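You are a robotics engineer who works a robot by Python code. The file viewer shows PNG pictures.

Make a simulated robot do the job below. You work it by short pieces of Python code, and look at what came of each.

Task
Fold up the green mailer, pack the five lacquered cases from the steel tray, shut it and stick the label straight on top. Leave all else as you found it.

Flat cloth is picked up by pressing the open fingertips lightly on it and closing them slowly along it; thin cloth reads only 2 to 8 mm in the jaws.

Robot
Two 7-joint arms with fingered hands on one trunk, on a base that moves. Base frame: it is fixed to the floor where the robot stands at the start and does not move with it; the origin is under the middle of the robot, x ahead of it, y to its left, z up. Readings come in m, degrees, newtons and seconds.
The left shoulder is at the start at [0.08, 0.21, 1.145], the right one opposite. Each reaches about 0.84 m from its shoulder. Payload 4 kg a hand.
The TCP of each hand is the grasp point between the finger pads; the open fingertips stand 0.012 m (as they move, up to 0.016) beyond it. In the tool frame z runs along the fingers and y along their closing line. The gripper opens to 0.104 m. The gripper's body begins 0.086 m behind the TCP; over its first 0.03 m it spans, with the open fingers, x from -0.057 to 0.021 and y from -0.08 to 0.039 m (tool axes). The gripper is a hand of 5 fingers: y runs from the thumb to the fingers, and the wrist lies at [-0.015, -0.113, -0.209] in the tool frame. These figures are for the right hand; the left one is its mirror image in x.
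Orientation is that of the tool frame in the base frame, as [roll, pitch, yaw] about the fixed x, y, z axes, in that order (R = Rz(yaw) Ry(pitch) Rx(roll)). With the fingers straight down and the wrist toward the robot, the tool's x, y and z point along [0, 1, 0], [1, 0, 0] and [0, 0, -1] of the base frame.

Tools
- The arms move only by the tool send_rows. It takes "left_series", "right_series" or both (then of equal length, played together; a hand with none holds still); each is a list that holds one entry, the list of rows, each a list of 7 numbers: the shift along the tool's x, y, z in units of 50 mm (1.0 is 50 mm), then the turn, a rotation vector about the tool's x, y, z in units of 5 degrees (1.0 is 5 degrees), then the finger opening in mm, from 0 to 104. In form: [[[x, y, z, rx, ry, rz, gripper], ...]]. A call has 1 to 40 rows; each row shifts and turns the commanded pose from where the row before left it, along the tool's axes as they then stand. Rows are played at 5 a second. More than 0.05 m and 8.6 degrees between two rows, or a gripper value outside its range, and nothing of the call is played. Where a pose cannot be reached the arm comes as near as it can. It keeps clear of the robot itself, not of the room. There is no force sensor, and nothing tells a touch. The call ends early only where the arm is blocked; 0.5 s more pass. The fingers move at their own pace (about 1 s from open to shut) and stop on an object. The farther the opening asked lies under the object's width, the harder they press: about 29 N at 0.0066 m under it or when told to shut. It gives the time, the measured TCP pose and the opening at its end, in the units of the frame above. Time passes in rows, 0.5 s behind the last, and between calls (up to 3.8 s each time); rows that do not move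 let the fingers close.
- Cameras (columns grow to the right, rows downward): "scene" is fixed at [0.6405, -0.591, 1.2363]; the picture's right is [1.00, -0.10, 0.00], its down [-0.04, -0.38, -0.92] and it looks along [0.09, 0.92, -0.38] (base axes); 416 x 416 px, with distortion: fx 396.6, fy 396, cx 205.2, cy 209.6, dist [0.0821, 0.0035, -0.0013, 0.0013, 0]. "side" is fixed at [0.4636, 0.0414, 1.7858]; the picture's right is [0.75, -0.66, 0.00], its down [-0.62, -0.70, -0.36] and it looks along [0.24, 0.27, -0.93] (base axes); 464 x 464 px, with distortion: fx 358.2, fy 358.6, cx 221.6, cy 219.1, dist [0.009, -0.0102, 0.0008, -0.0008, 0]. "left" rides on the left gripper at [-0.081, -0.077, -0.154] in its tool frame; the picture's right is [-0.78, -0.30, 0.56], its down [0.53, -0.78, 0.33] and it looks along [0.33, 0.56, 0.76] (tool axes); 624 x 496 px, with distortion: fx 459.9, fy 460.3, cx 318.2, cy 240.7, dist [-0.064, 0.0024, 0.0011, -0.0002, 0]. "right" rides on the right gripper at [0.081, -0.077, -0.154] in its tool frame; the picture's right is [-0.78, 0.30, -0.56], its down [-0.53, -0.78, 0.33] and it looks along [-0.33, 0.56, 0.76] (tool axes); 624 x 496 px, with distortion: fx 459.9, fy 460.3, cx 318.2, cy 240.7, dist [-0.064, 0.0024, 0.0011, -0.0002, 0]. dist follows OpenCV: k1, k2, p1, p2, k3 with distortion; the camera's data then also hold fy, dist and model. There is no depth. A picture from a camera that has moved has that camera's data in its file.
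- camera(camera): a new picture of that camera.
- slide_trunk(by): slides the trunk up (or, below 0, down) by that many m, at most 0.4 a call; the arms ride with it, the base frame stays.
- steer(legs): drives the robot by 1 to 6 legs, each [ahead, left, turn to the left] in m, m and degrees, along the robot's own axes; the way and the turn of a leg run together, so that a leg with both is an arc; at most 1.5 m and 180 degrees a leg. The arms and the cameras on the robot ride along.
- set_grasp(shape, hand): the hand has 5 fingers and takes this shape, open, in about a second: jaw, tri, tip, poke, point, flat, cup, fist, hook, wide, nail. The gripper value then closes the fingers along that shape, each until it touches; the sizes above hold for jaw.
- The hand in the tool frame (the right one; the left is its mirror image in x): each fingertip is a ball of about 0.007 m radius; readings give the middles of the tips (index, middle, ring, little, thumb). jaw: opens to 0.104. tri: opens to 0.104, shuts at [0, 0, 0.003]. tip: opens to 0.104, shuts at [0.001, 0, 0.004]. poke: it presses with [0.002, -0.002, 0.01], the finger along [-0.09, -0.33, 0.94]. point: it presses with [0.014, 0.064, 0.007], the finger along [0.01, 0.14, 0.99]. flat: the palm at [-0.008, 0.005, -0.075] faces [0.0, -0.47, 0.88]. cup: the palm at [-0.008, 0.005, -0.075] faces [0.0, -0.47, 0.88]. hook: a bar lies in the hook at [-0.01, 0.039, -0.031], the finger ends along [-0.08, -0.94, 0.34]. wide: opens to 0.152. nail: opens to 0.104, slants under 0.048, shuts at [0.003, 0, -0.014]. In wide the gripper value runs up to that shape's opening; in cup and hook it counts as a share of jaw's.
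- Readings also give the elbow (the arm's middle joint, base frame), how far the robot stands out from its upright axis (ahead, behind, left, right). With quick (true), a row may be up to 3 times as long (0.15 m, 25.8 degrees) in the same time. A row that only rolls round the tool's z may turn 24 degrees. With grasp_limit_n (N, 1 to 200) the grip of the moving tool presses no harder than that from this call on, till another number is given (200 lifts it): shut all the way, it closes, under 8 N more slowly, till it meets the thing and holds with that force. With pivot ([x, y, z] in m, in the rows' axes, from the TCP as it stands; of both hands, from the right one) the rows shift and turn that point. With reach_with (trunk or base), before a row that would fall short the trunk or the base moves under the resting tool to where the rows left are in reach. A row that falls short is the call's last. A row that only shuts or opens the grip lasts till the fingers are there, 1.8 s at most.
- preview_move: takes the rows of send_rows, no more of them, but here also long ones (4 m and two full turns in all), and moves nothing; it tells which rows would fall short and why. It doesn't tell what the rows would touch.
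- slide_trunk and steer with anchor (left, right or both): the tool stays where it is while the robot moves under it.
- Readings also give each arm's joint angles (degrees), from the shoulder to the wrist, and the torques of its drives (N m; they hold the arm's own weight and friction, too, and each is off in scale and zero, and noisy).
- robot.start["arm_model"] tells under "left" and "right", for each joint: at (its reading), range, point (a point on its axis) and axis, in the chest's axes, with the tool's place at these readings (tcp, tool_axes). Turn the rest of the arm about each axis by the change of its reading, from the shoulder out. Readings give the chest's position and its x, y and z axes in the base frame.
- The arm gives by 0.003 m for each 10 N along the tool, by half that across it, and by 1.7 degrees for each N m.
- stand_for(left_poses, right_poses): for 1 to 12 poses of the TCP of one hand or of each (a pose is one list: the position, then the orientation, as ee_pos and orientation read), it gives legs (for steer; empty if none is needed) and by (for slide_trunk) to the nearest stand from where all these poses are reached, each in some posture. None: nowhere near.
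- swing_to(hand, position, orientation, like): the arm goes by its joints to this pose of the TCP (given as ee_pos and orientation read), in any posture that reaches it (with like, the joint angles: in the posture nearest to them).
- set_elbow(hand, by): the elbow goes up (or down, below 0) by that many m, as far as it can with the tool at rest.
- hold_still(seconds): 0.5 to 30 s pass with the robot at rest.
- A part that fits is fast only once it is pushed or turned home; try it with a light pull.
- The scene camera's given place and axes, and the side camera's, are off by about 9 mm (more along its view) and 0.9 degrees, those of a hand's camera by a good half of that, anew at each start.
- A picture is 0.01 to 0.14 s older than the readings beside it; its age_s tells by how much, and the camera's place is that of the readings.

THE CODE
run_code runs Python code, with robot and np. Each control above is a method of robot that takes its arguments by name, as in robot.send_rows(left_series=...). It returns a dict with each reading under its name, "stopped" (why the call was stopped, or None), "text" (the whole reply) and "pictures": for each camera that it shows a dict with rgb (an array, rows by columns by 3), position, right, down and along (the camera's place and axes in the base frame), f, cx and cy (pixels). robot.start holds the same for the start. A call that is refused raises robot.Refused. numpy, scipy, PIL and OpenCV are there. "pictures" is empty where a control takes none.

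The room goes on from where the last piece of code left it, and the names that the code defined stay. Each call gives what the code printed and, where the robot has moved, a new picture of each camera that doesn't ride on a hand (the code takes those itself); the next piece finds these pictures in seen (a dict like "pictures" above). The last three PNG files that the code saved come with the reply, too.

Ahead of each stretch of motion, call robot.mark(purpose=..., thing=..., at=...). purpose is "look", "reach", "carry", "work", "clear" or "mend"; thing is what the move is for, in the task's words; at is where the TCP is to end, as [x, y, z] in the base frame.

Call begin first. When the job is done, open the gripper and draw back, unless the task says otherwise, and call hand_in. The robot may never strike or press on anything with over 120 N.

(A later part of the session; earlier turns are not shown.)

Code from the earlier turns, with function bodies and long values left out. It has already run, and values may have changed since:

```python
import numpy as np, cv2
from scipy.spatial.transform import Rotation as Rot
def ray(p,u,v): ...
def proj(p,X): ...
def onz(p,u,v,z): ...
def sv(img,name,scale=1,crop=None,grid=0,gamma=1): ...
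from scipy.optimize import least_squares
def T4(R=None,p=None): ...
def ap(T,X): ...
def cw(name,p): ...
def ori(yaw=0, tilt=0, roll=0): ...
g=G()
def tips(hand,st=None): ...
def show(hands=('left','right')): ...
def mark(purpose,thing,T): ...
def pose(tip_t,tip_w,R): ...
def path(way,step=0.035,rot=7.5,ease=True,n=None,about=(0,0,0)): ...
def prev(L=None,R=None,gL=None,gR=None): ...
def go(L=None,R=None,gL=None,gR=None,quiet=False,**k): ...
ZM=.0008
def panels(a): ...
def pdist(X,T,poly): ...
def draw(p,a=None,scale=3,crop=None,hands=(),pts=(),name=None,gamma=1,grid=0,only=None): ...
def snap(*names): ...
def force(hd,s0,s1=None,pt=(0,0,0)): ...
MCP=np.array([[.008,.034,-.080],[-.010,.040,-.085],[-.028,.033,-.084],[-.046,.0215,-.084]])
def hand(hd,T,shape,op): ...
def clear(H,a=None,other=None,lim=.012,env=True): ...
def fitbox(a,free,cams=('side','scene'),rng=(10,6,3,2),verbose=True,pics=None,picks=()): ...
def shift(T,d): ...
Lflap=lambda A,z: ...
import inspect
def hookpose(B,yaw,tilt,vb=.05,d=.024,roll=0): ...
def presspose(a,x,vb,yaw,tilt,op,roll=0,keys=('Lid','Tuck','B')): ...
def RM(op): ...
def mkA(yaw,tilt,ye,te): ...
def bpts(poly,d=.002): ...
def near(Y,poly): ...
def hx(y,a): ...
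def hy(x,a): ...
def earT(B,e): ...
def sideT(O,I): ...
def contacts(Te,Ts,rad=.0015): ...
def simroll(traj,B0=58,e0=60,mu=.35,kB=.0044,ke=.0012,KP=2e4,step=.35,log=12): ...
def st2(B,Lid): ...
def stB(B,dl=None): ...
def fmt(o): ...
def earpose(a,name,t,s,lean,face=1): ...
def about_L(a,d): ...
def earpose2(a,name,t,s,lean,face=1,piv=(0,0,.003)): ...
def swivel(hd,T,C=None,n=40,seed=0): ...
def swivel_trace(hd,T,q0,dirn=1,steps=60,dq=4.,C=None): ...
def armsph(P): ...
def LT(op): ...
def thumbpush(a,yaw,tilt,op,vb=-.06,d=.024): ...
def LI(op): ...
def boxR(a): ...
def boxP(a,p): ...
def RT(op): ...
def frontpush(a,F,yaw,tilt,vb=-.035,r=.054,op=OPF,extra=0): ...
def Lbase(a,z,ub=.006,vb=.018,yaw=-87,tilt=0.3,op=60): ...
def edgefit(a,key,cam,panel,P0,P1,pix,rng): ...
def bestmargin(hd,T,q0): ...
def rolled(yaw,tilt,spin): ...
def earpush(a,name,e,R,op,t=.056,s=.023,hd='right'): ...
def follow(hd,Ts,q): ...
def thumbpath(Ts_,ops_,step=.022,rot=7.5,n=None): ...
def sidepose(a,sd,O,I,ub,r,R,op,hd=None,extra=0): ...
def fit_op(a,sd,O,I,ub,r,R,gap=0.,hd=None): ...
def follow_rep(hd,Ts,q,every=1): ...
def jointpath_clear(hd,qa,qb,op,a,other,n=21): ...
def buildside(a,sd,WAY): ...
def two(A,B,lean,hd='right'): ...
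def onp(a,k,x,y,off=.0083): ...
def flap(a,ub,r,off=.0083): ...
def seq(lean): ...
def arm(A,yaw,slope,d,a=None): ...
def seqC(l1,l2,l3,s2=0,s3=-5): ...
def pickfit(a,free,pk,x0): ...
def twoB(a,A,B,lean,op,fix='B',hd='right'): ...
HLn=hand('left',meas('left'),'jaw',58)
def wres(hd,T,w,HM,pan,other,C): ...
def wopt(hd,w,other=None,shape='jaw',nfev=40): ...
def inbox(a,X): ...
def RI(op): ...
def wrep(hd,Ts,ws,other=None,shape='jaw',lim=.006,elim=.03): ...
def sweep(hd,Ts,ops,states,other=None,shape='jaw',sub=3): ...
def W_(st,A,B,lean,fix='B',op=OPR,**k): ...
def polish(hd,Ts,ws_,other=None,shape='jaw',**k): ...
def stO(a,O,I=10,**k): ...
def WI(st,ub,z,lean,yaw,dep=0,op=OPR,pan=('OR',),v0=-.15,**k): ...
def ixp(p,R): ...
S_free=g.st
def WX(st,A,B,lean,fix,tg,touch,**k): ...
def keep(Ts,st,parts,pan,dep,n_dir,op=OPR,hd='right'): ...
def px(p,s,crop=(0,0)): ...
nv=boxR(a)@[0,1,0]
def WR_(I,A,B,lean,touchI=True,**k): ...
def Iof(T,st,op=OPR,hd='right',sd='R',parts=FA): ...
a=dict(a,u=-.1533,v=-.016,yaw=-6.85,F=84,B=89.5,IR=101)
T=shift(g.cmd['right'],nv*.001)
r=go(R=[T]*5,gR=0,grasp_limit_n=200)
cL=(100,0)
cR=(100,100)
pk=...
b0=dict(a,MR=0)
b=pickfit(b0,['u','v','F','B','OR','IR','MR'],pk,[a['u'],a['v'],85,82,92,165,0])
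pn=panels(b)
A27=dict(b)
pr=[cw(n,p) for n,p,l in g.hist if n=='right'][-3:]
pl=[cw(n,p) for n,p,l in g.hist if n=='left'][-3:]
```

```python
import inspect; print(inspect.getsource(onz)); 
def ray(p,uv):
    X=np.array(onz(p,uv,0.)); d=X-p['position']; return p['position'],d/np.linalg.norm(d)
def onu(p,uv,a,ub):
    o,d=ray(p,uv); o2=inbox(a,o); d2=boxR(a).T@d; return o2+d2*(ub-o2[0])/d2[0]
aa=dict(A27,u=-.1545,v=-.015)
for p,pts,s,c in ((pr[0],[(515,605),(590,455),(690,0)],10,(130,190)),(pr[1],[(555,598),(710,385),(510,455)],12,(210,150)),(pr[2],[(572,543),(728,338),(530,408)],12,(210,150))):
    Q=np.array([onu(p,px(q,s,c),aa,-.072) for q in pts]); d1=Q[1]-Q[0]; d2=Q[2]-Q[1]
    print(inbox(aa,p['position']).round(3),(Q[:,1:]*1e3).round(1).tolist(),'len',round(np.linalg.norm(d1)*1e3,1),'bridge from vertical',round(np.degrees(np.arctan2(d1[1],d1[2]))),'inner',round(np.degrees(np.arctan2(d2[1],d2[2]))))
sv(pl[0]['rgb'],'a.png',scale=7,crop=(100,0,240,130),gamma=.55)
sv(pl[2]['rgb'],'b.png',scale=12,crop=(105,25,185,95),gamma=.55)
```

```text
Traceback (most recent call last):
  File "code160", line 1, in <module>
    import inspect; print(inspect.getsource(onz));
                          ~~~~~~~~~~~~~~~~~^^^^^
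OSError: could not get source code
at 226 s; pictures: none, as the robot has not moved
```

```python
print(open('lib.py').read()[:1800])
def ray_(p,uv):
    X=np.array(onz(p,np.array(uv),-.1)); d=X-p['position']; return p['position'],d/np.linalg.norm(d)
def onu(p,uv,a,ub):
    o,d=ray_(p,uv); o2=inbox(a,o); d2=boxR(a).T@d; return o2+d2*(ub-o2[0])/d2[0]
aa=dict(A27,u=-.1545,v=-.015)
for p,pts,s,c in ((pr[0],[(515,605),(590,455),(690,0)],10,(130,190)),(pr[1],[(555,598),(710,385),(510,455)],12,(210,150)),(pr[2],[(572,543),(728,338),(530,408)],12,(210,150))):
    Q=np.array([onu(p,px(q,s,c),aa,-.072) for q in pts]); d1=Q[1]-Q[0]; d2=Q[2]-Q[1]
    print(inbox(aa,p['position']).round(3),(Q[:,1:]*1e3).round(1).tolist(),'len',round(np.linalg.norm(d1)*1e3,1),'bridge from vertical',round(np.degrees(np.arctan2(d1[1],d1[2]))),'inner',round(np.degrees(np.arctan2(d2[1],d2[2]))))
sv(pl[0]['rgb'],'a.png',scale=7,crop=(100,0,240,130),gamma=.55)
sv(pl[2]['rgb'],'b.png',scale=12,crop=(105,25,185,95),gamma=.55)
```

```text
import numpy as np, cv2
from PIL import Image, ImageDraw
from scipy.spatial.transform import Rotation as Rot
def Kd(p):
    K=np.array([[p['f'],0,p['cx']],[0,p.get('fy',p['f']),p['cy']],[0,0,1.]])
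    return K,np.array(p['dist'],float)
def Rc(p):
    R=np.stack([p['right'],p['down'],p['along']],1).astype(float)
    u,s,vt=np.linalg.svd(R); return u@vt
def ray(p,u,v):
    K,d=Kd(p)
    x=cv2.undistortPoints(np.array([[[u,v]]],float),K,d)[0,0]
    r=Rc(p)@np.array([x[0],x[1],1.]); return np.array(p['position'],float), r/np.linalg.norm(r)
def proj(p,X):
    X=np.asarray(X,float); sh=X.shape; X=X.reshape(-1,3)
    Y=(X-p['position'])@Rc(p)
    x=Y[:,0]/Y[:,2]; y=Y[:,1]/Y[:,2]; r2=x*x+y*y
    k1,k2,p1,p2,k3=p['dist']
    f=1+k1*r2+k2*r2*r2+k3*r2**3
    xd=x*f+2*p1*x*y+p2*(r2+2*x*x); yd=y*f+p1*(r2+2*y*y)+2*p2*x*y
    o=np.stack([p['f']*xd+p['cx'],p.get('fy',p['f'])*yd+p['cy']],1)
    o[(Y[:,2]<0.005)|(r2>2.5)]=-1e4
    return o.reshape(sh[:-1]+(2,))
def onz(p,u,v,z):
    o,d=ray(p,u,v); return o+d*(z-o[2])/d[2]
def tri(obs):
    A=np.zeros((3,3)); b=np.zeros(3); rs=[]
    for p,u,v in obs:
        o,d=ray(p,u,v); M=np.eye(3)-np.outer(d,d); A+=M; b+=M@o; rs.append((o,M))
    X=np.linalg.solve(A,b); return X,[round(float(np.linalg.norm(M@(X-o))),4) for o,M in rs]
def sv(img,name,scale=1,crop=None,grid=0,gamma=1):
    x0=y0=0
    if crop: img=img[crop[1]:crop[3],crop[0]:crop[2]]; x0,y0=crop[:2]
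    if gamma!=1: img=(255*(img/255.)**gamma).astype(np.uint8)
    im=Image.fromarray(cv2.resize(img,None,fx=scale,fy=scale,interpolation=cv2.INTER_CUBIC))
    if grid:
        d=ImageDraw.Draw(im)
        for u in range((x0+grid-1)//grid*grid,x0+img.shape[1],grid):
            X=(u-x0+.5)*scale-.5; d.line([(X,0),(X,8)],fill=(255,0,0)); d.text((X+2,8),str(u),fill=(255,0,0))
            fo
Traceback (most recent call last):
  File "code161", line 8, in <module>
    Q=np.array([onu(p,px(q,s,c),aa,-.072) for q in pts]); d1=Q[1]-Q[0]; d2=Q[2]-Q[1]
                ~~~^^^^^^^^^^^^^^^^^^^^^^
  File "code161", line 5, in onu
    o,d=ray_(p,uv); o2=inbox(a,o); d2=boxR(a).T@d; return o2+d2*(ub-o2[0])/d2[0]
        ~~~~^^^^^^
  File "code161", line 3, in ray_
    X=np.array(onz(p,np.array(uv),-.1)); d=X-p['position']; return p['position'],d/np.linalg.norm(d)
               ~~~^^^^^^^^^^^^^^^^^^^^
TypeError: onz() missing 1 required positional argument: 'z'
at 226 s; pictures: none, as the robot has not moved
```

```python
def onu(p,uv,a,ub,ax=0):
    o,d=ray(p,*uv); o2=inbox(a,o); d2=boxR(a).T@d; return o2+d2*(ub-o2[ax])/d2[ax]
for p,pts,s,c in ((pr[0],[(515,605),(590,455),(690,0)],10,(130,190)),(pr[1],[(555,598),(710,385),(510,455)],12,(210,150)),(pr[2],[(572,543),(728,338),(530,408)],12,(210,150))):
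    Q=np.array([onu(p,px(q,s,c),aa,-.072) for q in pts]); d1=Q[1]-Q[0]; d2=Q[2]-Q[1]
    print(inbox(aa,p['position']).round(3),(Q[:,1:]*1e3).round(1).tolist(),'len',round(np.linalg.norm(d1)*1e3,1),'bridge from vertical',round(np.degrees(np.arctan2(d1[1],d1[2]))),'inner',round(np.degrees(np.arctan2(d2[1],d2[2]))))
sv(pl[0]['rgb'],'a.png',scale=7,crop=(100,0,240,130),gamma=.55)
sv(pl[2]['rgb'],'b.png',scale=12,crop=(105,25,185,95),gamma=.55)
```

```text
[-0.117 -0.227  0.16 ] [[-113.8, 72.0], [-108.2, 74.4], [-79.3, 73.1]] len 6.1 bridge from vertical 67 inner 92
[-0.115 -0.206  0.163] [[-117.6, 72.8], [-111.4, 75.6], [-109.2, 66.9]] len 6.8 bridge from vertical 66 inner 166
[-0.117 -0.207  0.161] [[-113.9, 67.6], [-107.8, 70.7], [-105.5, 61.8]] len 6.8 bridge from vertical 63 inner 165
at 226 s; pictures: a.png, b.png
```

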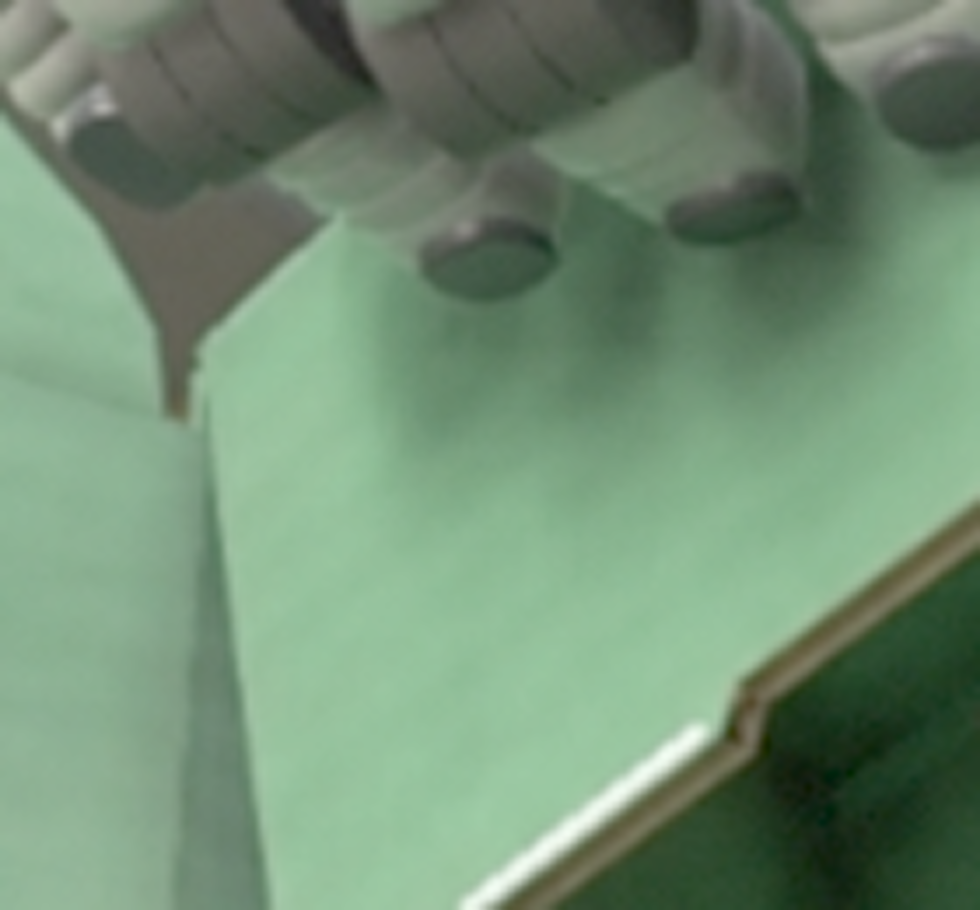

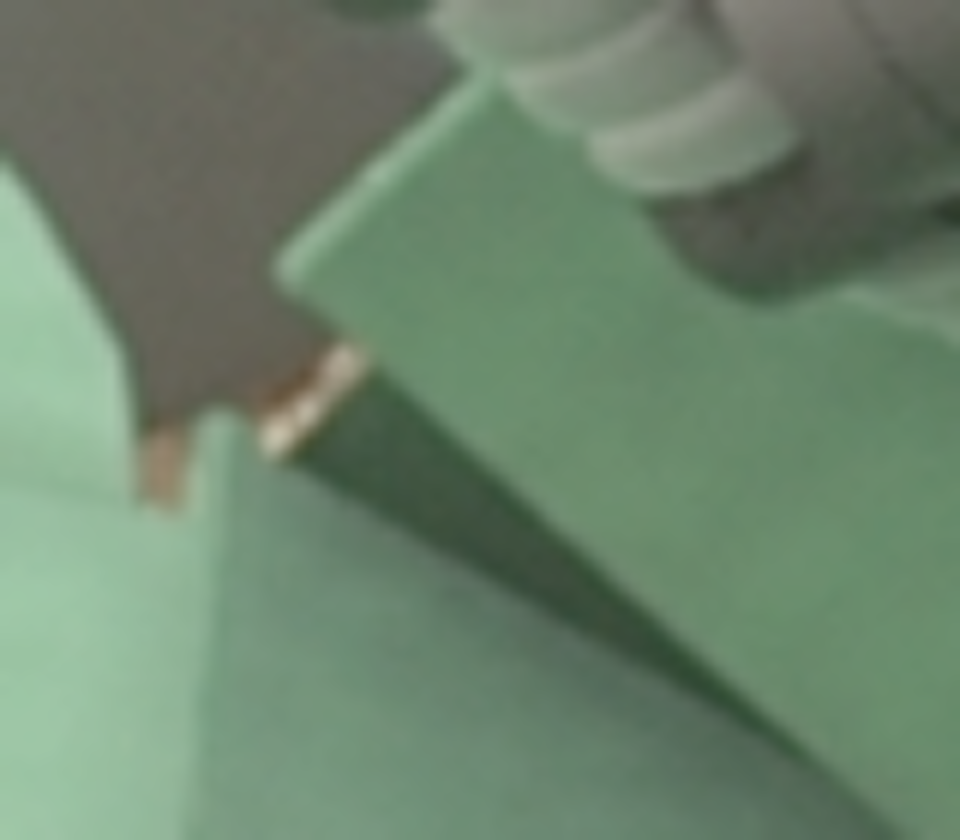

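```python
def fit2(a,free,pk,x0,fix=None):
    def mk(x):
        b=dict(a); b.update({k:v*(1e-3 if k in 'uvz' else 1) for k,v in zip(free,x)})
        if fix: fix(b)
        return b
    def res_(x):
        pn=panels(mk(x)); return np.concatenate([(proj(g.pics[c],ap(pn[k][0],[*pt[:2],ZM+(pt[2] if len(pt)>2 else 0)]))-np.array(uv)) for c,k,pt,uv in pk])
    s=least_squares(res_,x0); print(dict(zip(free,s.x.round(1).tolist())),s.fun.round(1)); return mk(s.x)
pkL=[(c,k,(*pt,-.00075),uv) for c,k,pt,uv in pk[:6]]
for phi in (35,50,65,80):
    def fx(b): b['MR']=phi-b['IR']/2
    b=fit2(dict(a,OR=91),['u','v','yaw','IR'],pkL,[-154,-15,-7,165],fx)
    pn=panels(b); print(phi,'tab',inbox(b,ap(pn['IR'][0],[.04,-.264,ZM])).round(4))
sv(g.pics['left']['rgb'],'a.png',scale=12,crop=(205,80,295,145),gamma=.55)
sv(pl[1]['rgb'],'b.png',scale=12,crop=(205,80,295,145),gamma=.55)
sv(g.pics['left']['rgb'],'c.png',scale=12,crop=(335,0,425,65),gamma=.55)
```

```text
{'u': -154.0, 'v': -15.0, 'yaw': -7.9, 'IR': 162.9} [-0.7  0.6  1.  -0.3  0.9 -0.5 -0.2  0.5 -0.4  0.  -0.6 -0.3]
35 tab [ 0.04   -0.0936  0.0083]
{'u': -154.3, 'v': -18.3, 'yaw': -7.6, 'IR': 162.2} [-0.3  0.7  1.2 -0.2  0.9 -0.4 -0.6  0.5 -1.1  0.1  0.7 -0.3]
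50 tab [ 0.04   -0.0915  0.0074]
{'u': -154.7, 'v': -21.7, 'yaw': -7.2, 'IR': 161.2} [ 0.2  0.9  1.5 -0.   1.1 -0.3 -1.1  0.6 -2.1  0.2  2.2 -0.4]
65 tab [ 0.04   -0.0895  0.0063]
{'u': -155.1, 'v': -25.1, 'yaw': -6.8, 'IR': 160.0} [ 0.7  1.1  1.9  0.1  1.2 -0.2 -1.6  0.7 -3.1  0.3  3.9 -0.4]
80 tab [ 0.04   -0.0876  0.0051]
at 226 s; pictures: a.png, b.png, c.png
```

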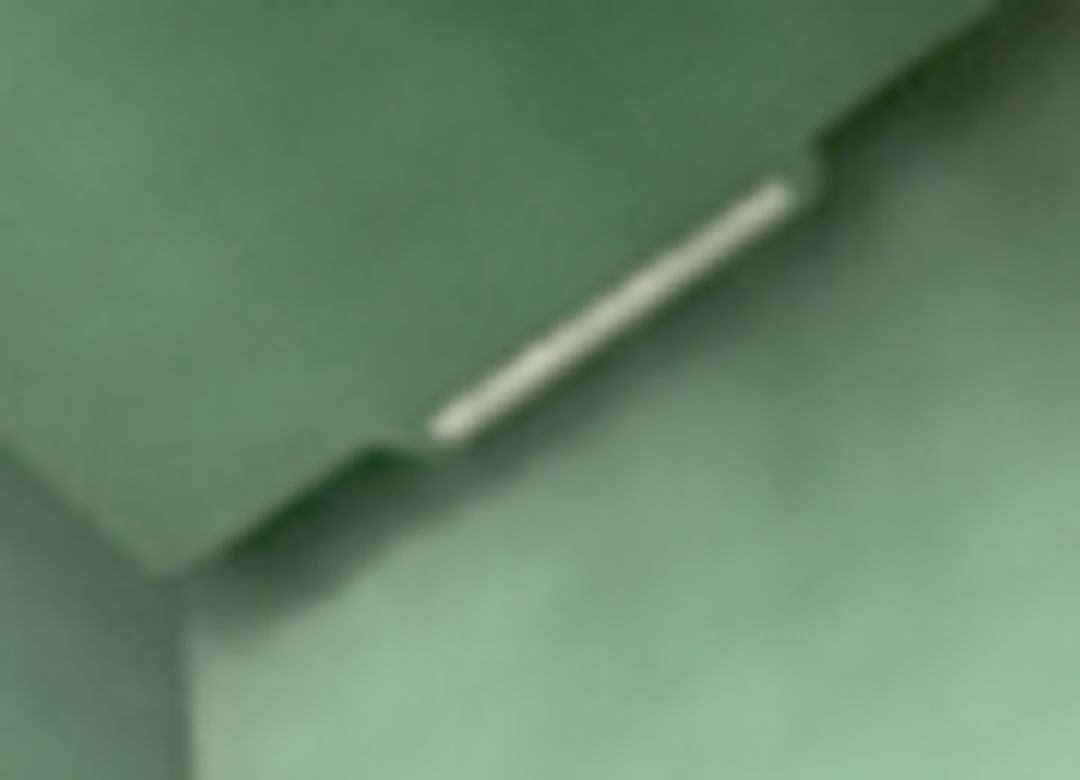

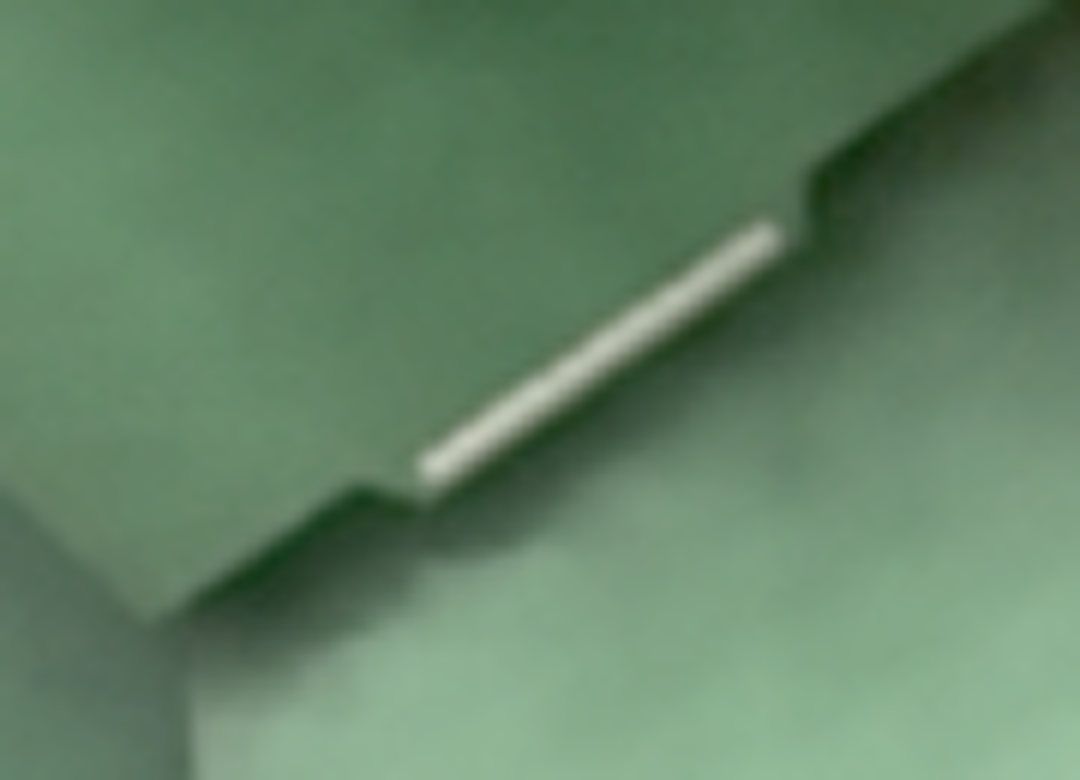

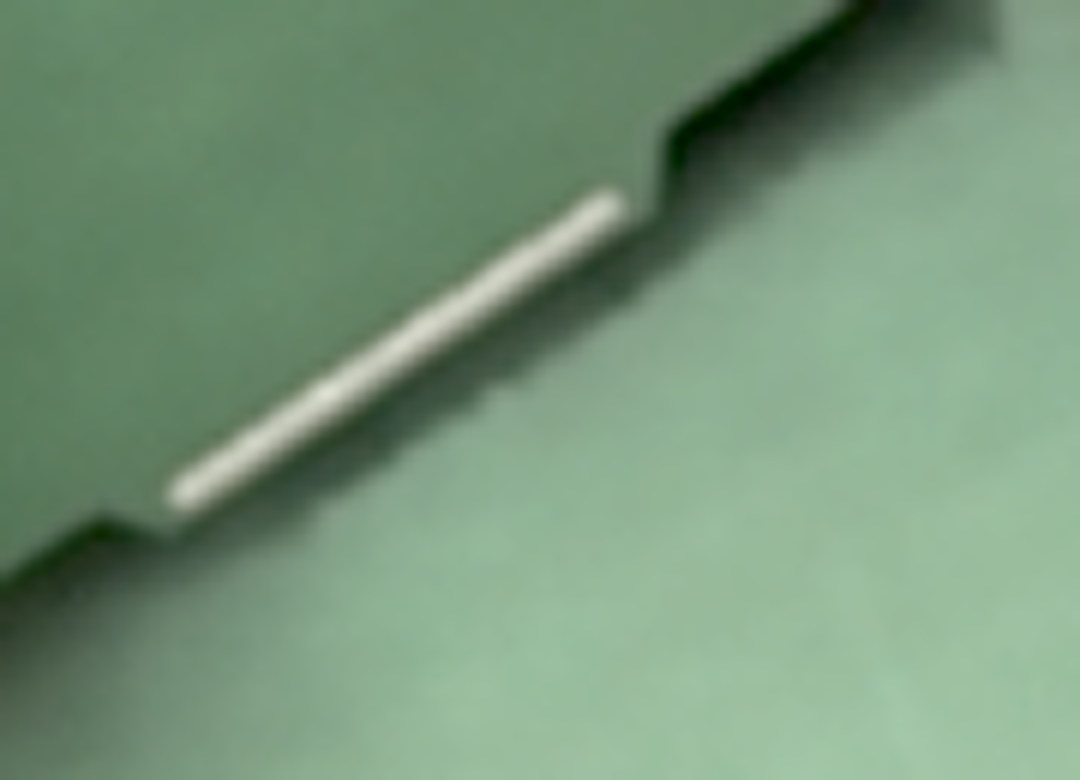

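```python
print(MCP)
a=dict(A27,u=-.1545,v=-.0152,yaw=-6.9,OR=91,IR=158,MR=55-79,F=83.5,B=83,Lid=-22); A28=dict(a)
def Rlean(a,beta,tilt,yaw=90): return Rot.from_rotvec(boxR(a)@[0,1,0]*np.radians(-beta)).as_matrix()@boxR(a)@ori(yaw,tilt,0)
for beta in (38,42,46):
  for tilt in (2,6):
    R=Rlean(a,beta,tilt); op=28
    for z in np.arange(.06,0,-.0005):
        T=pose(RT(op),boxP(a,[.034,-.1235,z]),R); H=hand('right',T,'jaw',op); k=np.isin(H[2],['palm','i1','m1','t0'])
        d=np.minimum(pdist(H[0][k],*panels(a)['MR']),pdist(H[0][k],*panels(a)['IR']))-H[1][k]
        if d.min()<0: break
    j=d.argmin(); print(beta,tilt,'thumb z',round(z,4),H[2][k][j],inbox(a,H[0][k][j]).round(3),'ix',inbox(a,ap(T,RI(op))).round(3),clear(H,a,HLn,lim=.008))
```

```text
[[ 0.008   0.034  -0.08  ]
 [-0.01    0.04   -0.085 ]
 [-0.028   0.033  -0.084 ]
 [-0.046   0.0215 -0.084 ]]
38 2 thumb z 0.023 t0 [-0.01  -0.132  0.079] ix [ 0.029 -0.08   0.019] {'eFR': ('t0', 7.9), 'eBR': ('t3', -0.1), 'OR': ('t3', -2.7), 'MR': ('t0', -0.1), 'IR': ('i3', 1.6)}
38 6 thumb z 0.0105 palm [-0.034 -0.108  0.088] ix [ 0.027 -0.081  0.009] {'base': ('i3', 0.7), 'eFR': ('t0', 5.1), 'eBR': ('t3', -0.1), 'OR': ('t3', -2.9), 'MR': ('palm', -0.2), 'IR': ('i3', -2.0), 'table': ('i3', 1.8)}
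42 2 thumb z 0.026 t0 [-0.014 -0.132  0.079] ix [ 0.029 -0.08   0.022] {'eFR': ('t0', 6.7), 'eBR': ('t3', -0.1), 'OR': ('t3', -2.7), 'MR': ('t0', -0.2), 'IR': ('i3', 2.5)}
42 6 thumb z 0.0155 palm [-0.039 -0.108  0.088] ix [ 0.027 -0.081  0.014] {'base': ('i3', 5.2), 'eFR': ('t0', 5.0), 'eBR': ('t3', -0.1), 'OR': ('t3', -2.8), 'MR': ('palm', -0.2), 'IR': ('i3', -0.5), 'table': ('i3', 6.3)}
46 2 thumb z 0.0295 t0 [-0.017 -0.132  0.079] ix [ 0.03  -0.08   0.025] {'eFR': ('t0', 5.9), 'eBR': ('t3', -0.1), 'OR': ('t3', -2.6), 'MR': ('t0', -0.2), 'IR': ('t0', 3.2)}
46 6 thumb z 0.0205 palm [-0.044 -0.108  0.088] ix [ 0.028 -0.081  0.018] {'eFR': ('t0', 4.8), 'eBR': ('t3', -0.1), 'OR': ('t3', -2.8), 'MR': ('palm', -0.4), 'IR': ('palm', -0.4)}
at 226 s; pictures: none, as the robot has not moved
```

```python
op=30
R=Rlean(a,48,8)
T1=pose(RT(op),boxP(a,[.028,-.1225,.040]),R); T2=pose(RT(op),boxP(a,[.030,-.1222,.017]),R)
T0=g.cmd['right']; Ta=T0@T4(None,[0,.0045,0])   # thumb stays as the jaw opens from 19.5
Tb=pose(RT(op),boxP(a,[0,-.1225,.034]),Rlean(a,18,7))
P=[Ta]+path([Ta,Tb,T1],step=.012,ease=False)+path([T1,T2],step=.005,ease=False); P+=[P[-1]]*2
for T in P: print((inbox(a,ap(T,RT(op)))*1e3).round(1),(inbox(a,ap(T,RI(op)))*1e3).round(1),clear(hand('right',T,'jaw',op),a,HLn,lim=.004))
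r=prev(R=P,gR=op)
if 'short' not in r['text']:
    mark('work','green mailer: press the top of the right inner wall down',P[-1])
    r=go(R=P,gR=op); print(inbox(a,tips('right')).round(4)); print(force('right',S_free)); show(('left',))
    snap()
    draw(g.pics['right'],None,scale=1.6,name='a.png',gamma=.7)
    draw(g.pics['left'],None,scale=3.5,crop=(100,0,420,180),name='b.png',gamma=.55)
    draw(g.pics['scene'],None,scale=10,crop=(60,195,170,275),name='c.png',gamma=1.3)
```

```text
[  -4.5 -131.3   28.3] [-11.1 -86.4  30.3] {'IR': ('i3', -0.1)}
[   0.3 -122.5   34.1] [ -6.7 -77.6  36.1] {'eFR': ('t3', 2.8), 'eBR': ('t3', 2.4), 'OR': ('t3', -3.6)}
[   6.7 -121.8   36.3] [ -0.6 -77.   37.5] {'eBR': ('t3', -1.5), 'OR': ('t3', -4.2)}
[  13.3 -121.4   38. ] [  5.8 -76.6  38.5] {'eBR': ('t3', -2.2), 'OR': ('t3', -4.6)}
[  20.4 -121.6   39.3] [ 12.8 -76.8  38.9] {'eBR': ('t3', -2.1), 'OR': ('t3', -4.4)}
[  28.  -122.5   40. ] [ 20.4 -77.7  38.8] {'eBR': ('t3', -1.1), 'OR': ('t3', -3.4)}
[  28.4 -122.4   35.4] [ 20.8 -77.7  34.2] {'eBR': ('t3', -1.2), 'OR': ('t3', -3.6)}
[  28.8 -122.4   30.8] [ 21.2 -77.6  29.6] {'eBR': ('t3', -1.2), 'OR': ('t3', -3.7)}
[  29.2 -122.3   26.2] [ 21.6 -77.6  25. ] {'eBR': ('t3', -1.3), 'OR': ('t3', -3.9), 'MR': ('palm', 2.6), 'IR': ('palm', 2.6)}
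[  29.6 -122.3   21.6] [ 22.  -77.5  20.4] {'eFR': ('t0', 4.0), 'eBR': ('t3', -1.4), 'OR': ('t3', -4.0), 'MR': ('palm', -2.0), 'IR': ('palm', -2.0)}
[  30.  -122.2   17. ] [ 22.4 -77.4  15.8] {'eFR': ('palm', 0.3), 'eBR': ('t3', -1.4), 'OR': ('t3', -4.1), 'MR': ('palm', -6.4), 'IR': ('palm', -6.4)}
[  30.  -122.2   17. ] [ 22.4 -77.4  15.8] {'eFR': ('palm', 0.3), 'eBR': ('t3', -1.4), 'OR': ('t3', -4.1), 'MR': ('palm', -6.4), 'IR': ('palm', -6.4)}
[  30.  -122.2   17. ] [ 22.4 -77.4  15.8] {'eFR': ('palm', 0.3), 'eBR': ('t3', -1.4), 'OR': ('t3', -4.1), 'MR': ('palm', -6.4), 'IR': ('palm', -6.4)}
preview: every row is in reach
right fingertips at the last pose, as now bent (base frame): [[0.528, 0.219, 0.835], [0.539, 0.22, 0.849], [0.548, 0.218, 0.863], [0.55, 0.217, 0.883], [0.536, 0.19, 0.84]]
t 229.5 stopped None chest [-0.562  0.003  0.394]
right tcp [-0.1425 -0.1186  0.0248] err [-1.5 -1.2  3.9] [ 0.2  0.7 -0.1] gap 0.0299 q [-14.2, -16.4, 19.0, 112.0, 56.8, -59.8, -119.0] elbow [-0.581 -0.228  0.108]
   tips [[-0.1427, -0.0955, 0.0202], [-0.1314, -0.1001, 0.0319], [-0.124, -0.1044, 0.0464], [-0.122, -0.1041, 0.0664], [-0.1404, -0.1432, 0.0206]]
   tool tips [[0.0055, 0.0225, 0.0041], [-0.0111, 0.0193, 0.0044], [-0.0271, 0.0166, -0.0001], [-0.0431, 0.0188, -0.0121], [-0.0004, -0.0248, 0.0031]] tau [-0.35, 0.64, -1.21, 2.25, -0.33, -0.15, -0.3]
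[[ 0.0214 -0.0783  0.0202]
 [ 0.0332 -0.0815  0.0319]
 [ 0.041  -0.0849  0.0464]
 [ 0.0429 -0.0844  0.0664]
 [ 0.0294 -0.1253  0.0206]]
(array([  7. ,   4.2, -11.8]), array([-0.34,  0.69, -1.71, -3.46, -1.38, -0.41, -0.12]))
t 229.5 stopped None chest [-0.562  0.003  0.394]
left tcp [-0.1321  0.0363  0.0138] err [ 0.6 -2.5 14. ] [ 0.4 -0.6  0.1] gap 0.0589 q [40.0, 44.6, -80.2, 88.5, 71.0, -70.0, -49.3] elbow [-0.334  0.359  0.178]
   tips [[-0.1356, 0.0026, 0.0108], [-0.1198, 0.0011, 0.0108], [-0.1036, 0.0004, 0.0143], [-0.0887, -0.0021, 0.0262], [-0.1333, 0.0736, 0.0116]]
   tool tips [[-0.0048, 0.0335, 0.0029], [0.011, 0.0356, 0.0031], [0.0272, 0.0369, -0.0003], [0.0421, 0.04, -0.012], [0.0002, -0.0373, 0.0023]] tau [-0.63, 2.56, -3.55, -2.28, -1.29, -1.28, -0.31]
at 229 s; pictures: scene, side, a.png, b.png, c.png
```

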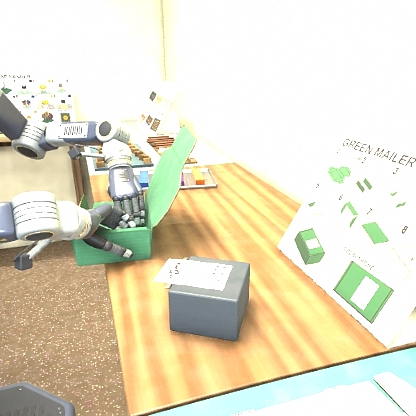

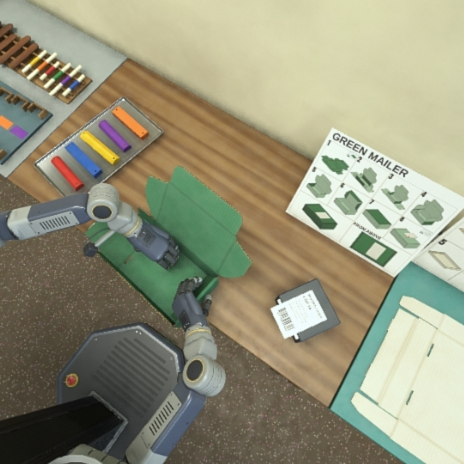

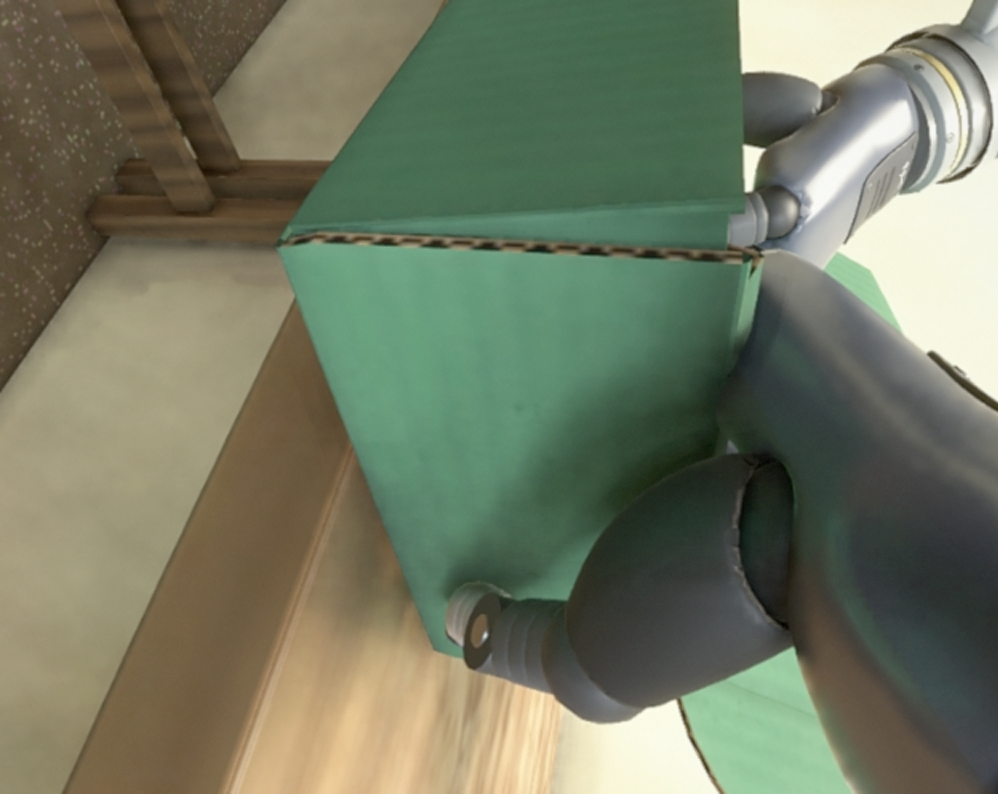

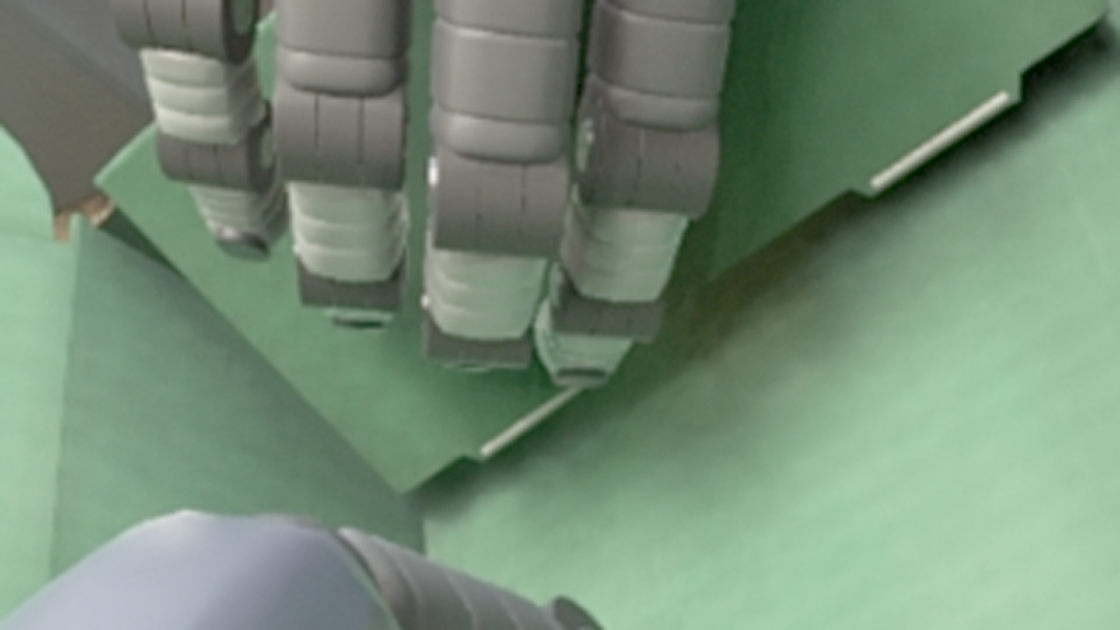

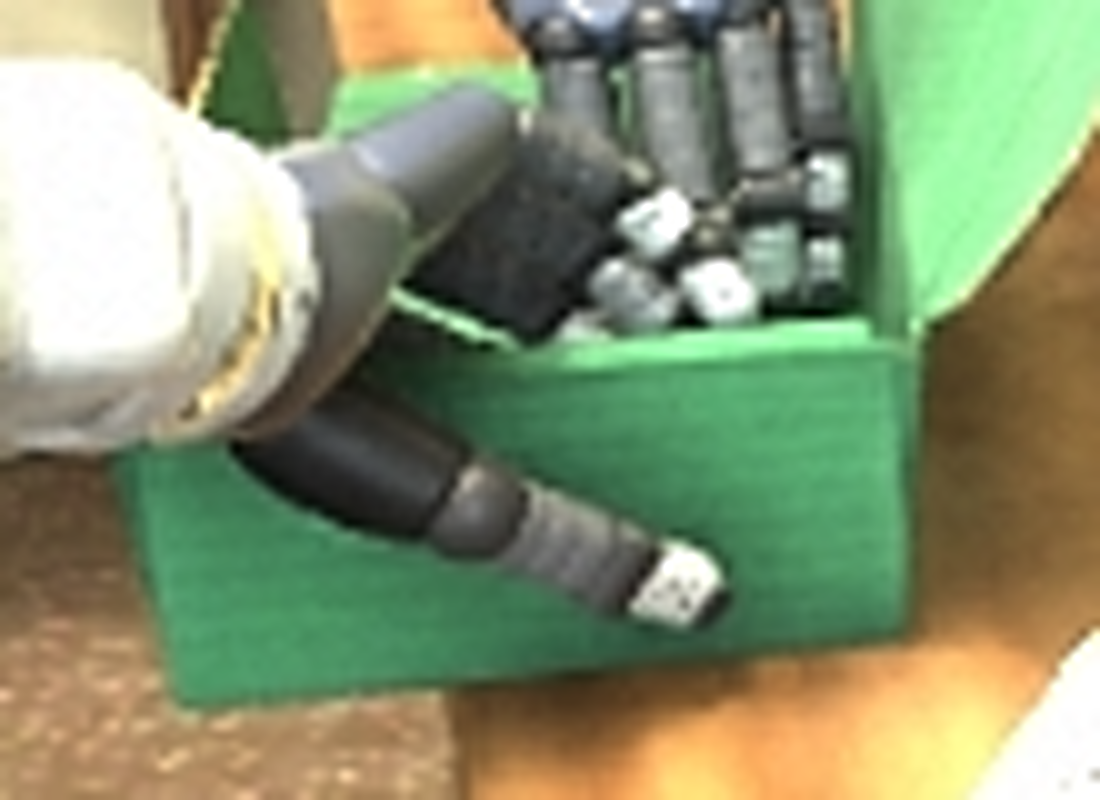

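```python
sv(g.pics['right']['rgb'],'a.png',scale=12,crop=(430,110,500,190),gamma=.8)
T3=shift(g.cmd['right'],[0,0,-.009])
P=path([g.cmd['right'],T3],n=3,ease=False); P+=[P[-1]]*3
r=go(R=P); print(inbox(a,tips('right')).round(4)); print(force('right',S_free))
snap()
sv(g.pics['right']['rgb'],'b.png',scale=12,crop=(430,110,500,190),gamma=.8)
draw(g.pics['left'],None,scale=3.5,crop=(100,0,420,180),name='c.png',gamma=.55)
b=fitbox(a,['B','Lid','F'],rng=(5,3,2))
```

```text
t 231.2 stopped None chest [-0.563  0.003  0.394]
right tcp [-0.1425 -0.1198  0.0206] err [-1.6 -2.5  8.7] [ 0.1  1.7 -0.5] gap 0.0295 q [-14.2, -16.1, 18.9, 111.6, 55.9, -60.0, -117.8] elbow [-0.58  -0.227  0.113]
   tips [[-0.1438, -0.0992, 0.0165], [-0.1328, -0.1017, 0.0285], [-0.1236, -0.1057, 0.0418], [-0.1213, -0.1055, 0.0618], [-0.1399, -0.1433, 0.0165]]
   tool tips [[0.0057, 0.0201, 0.0028], [-0.0108, 0.019, 0.0025], [-0.0271, 0.0166, -0.0001], [-0.0431, 0.0188, -0.0121], [-0.0009, -0.0237, 0.0037]] tau [-0.79, -2.91, -1.67, -1.58, -1.34, -0.76, -0.67]
[[ 0.0207 -0.0821  0.0165]
 [ 0.032  -0.0833  0.0285]
 [ 0.0416 -0.0861  0.0418]
 [ 0.0438 -0.0856  0.0618]
 [ 0.0299 -0.1254  0.0165]]
(array([  9.8,   5.7, -21.5]), array([-0.78, -2.86, -2.17, -7.29, -2.39, -1.02, -0.49]))
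fit {'B': (82.8, 0.2), 'Lid': (-20.0, 0.4), 'F': (88.1, 0.2)} [('side', 362, 1.0), ('scene', 266, 1.0)]
at 231 s; pictures: scene, side, a.png, b.png, c.png
```

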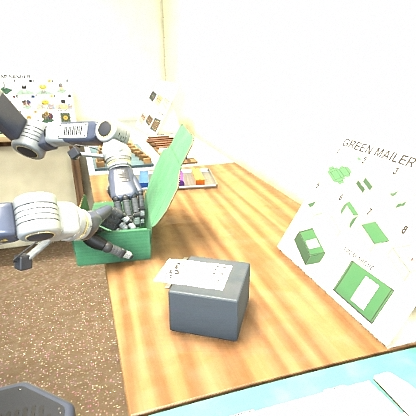

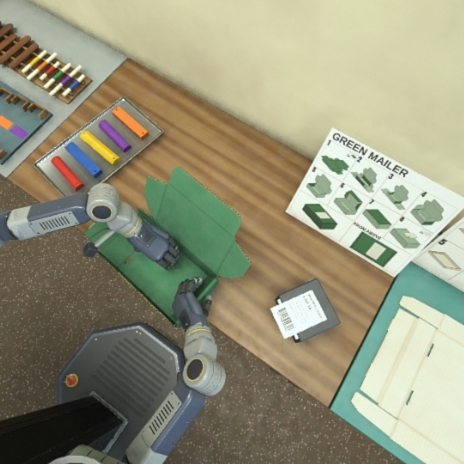

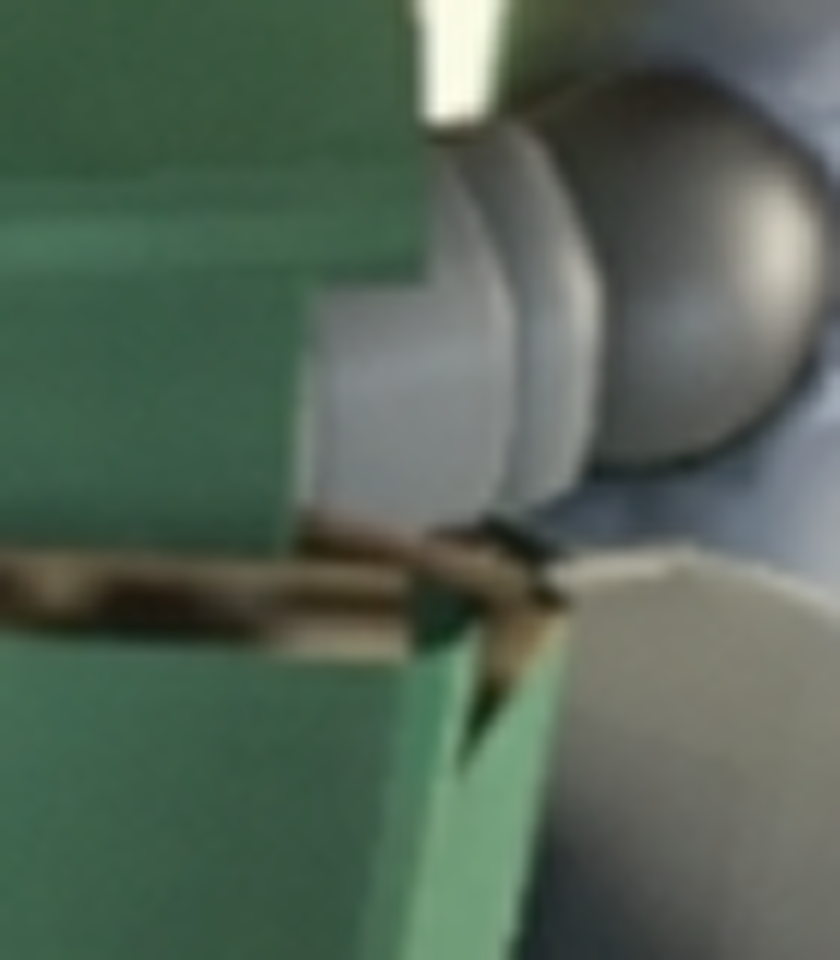

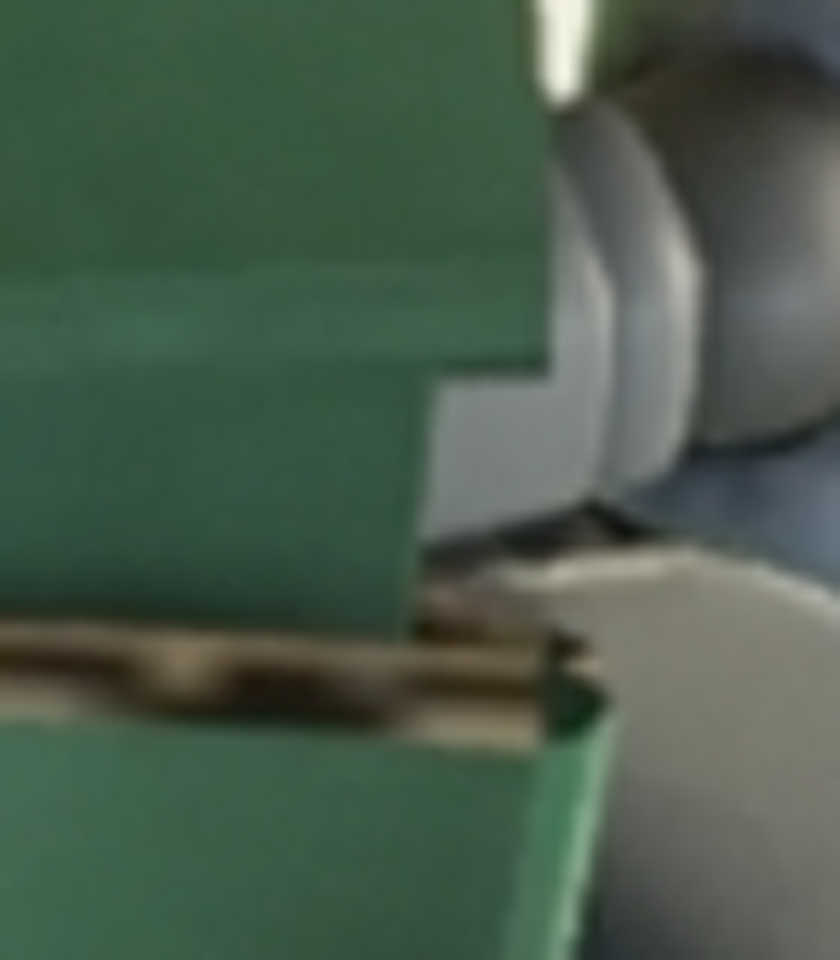

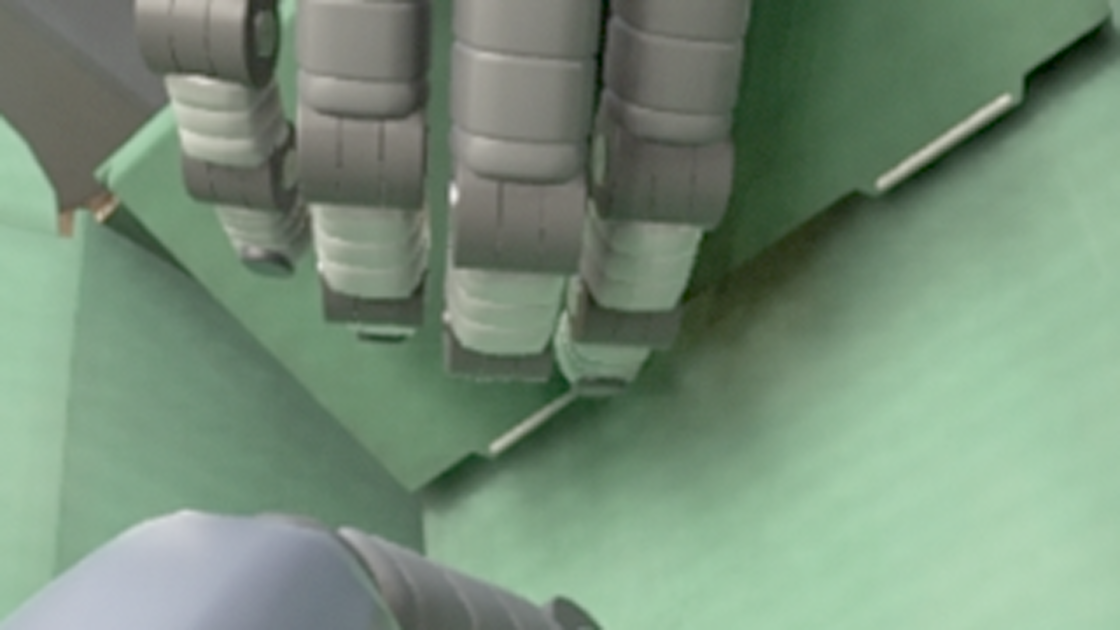

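```python
T0=g.cmd['right']
Tend=pose(RT(8),boxP(a,[.030,-.1245,0]),Rlean(a,48,4))
pc=np.array([.014,.002,-.082])
Tend=shift(Tend,[0,0,ap(T0,pc)[2]-ap(Tend,pc)[2]])
print(inbox(a,ap(T0,pc)),inbox(a,ap(Tend,pc)),inbox(a,ap(Tend,RT(8))),inbox(a,ap(T0,RT(30))))
P=path([T0,Tend],n=5,ease=False); P+=[P[-1]]*4
r=go(R=P,gR=[26,21,17,12,8,0]); print(inbox(a,tips('right')).round(4)); print(force('right',S_free)); print(r['text'][:200])
snap()
sv(g.pics['right']['rgb'],'a.png',scale=1.6,gamma=.8)
draw(g.pics['left'],None,scale=3.5,crop=(100,0,420,180),name='b.png',gamma=.55)
b=fitbox(a,['B','Lid','F'],rng=(5,3,2))
```

```text
[-0.04421168 -0.10921734  0.05598164] [-0.04281048 -0.1164355   0.05598164] [ 0.03       -0.1245      0.00926164] [ 0.03   -0.1222  0.008 ]
t 233.4 stopped None chest [-0.563  0.004  0.394]
right tcp [-0.1422 -0.126   0.0215] err [-1.4  4.4  9.9] [ 0.3  1.6 -0.5] gap 0.0175 q [-14.0, -17.2, 17.4, 113.4, 51.0, -57.5, -114.3] elbow [-0.587 -0.227  0.111]
   tips [[-0.1417, -0.1081, 0.0173], [-0.1309, -0.1135, 0.0272], [-0.123, -0.1157, 0.0418], [-0.12, -0.1158, 0.0608], [-0.1405, -0.1429, 0.02]]
   tool tips [[0.0043, 0.0177, 0.0029], [-0.0107, 0.0137, 0.004], [-0.0269, 0.0128, -0.0002], [-0.0427, 0.0139, -0.0111], [-0.0016, -0.0167, 0.0027]] tau [2.93, -3.4, 2.61, -1.09, -2.95, -0.04, -0.82]
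[[ 0.0239 -0.0907  0.0173]
 [ 0.0352 -0.0947  0.0272]
 [ 0.0434 -0.096   0.0418]
 [ 0.0463 -0.0957  0.0608]
 [ 0.0292 -0.1251  0.02  ]]
(array([  8. ,  -6.2, -19.8]), array([ 2.94, -3.35,  2.11, -6.8 , -4.  , -0.3 , -0.64]))
time: 233.4
left_ee_pos: [0.5061, 0.3556, 0.8342]
left_orientation: [-179.9, -0.7, 15.2]
left_finger_gap: 0.0589
left_shape: jaw
left_fingertips: [[-0.005, 0.0351, 0.0033], [0.0105, 0.0379, 0.0032], [
fit {'B': (82.9, 0.2), 'Lid': (-19.8, 0.4), 'F': (88.2, 0.2)} [('side', 363, 1.0), ('scene', 267, 1.01)]
at 233 s; pictures: scene, side, a.png, b.png
```

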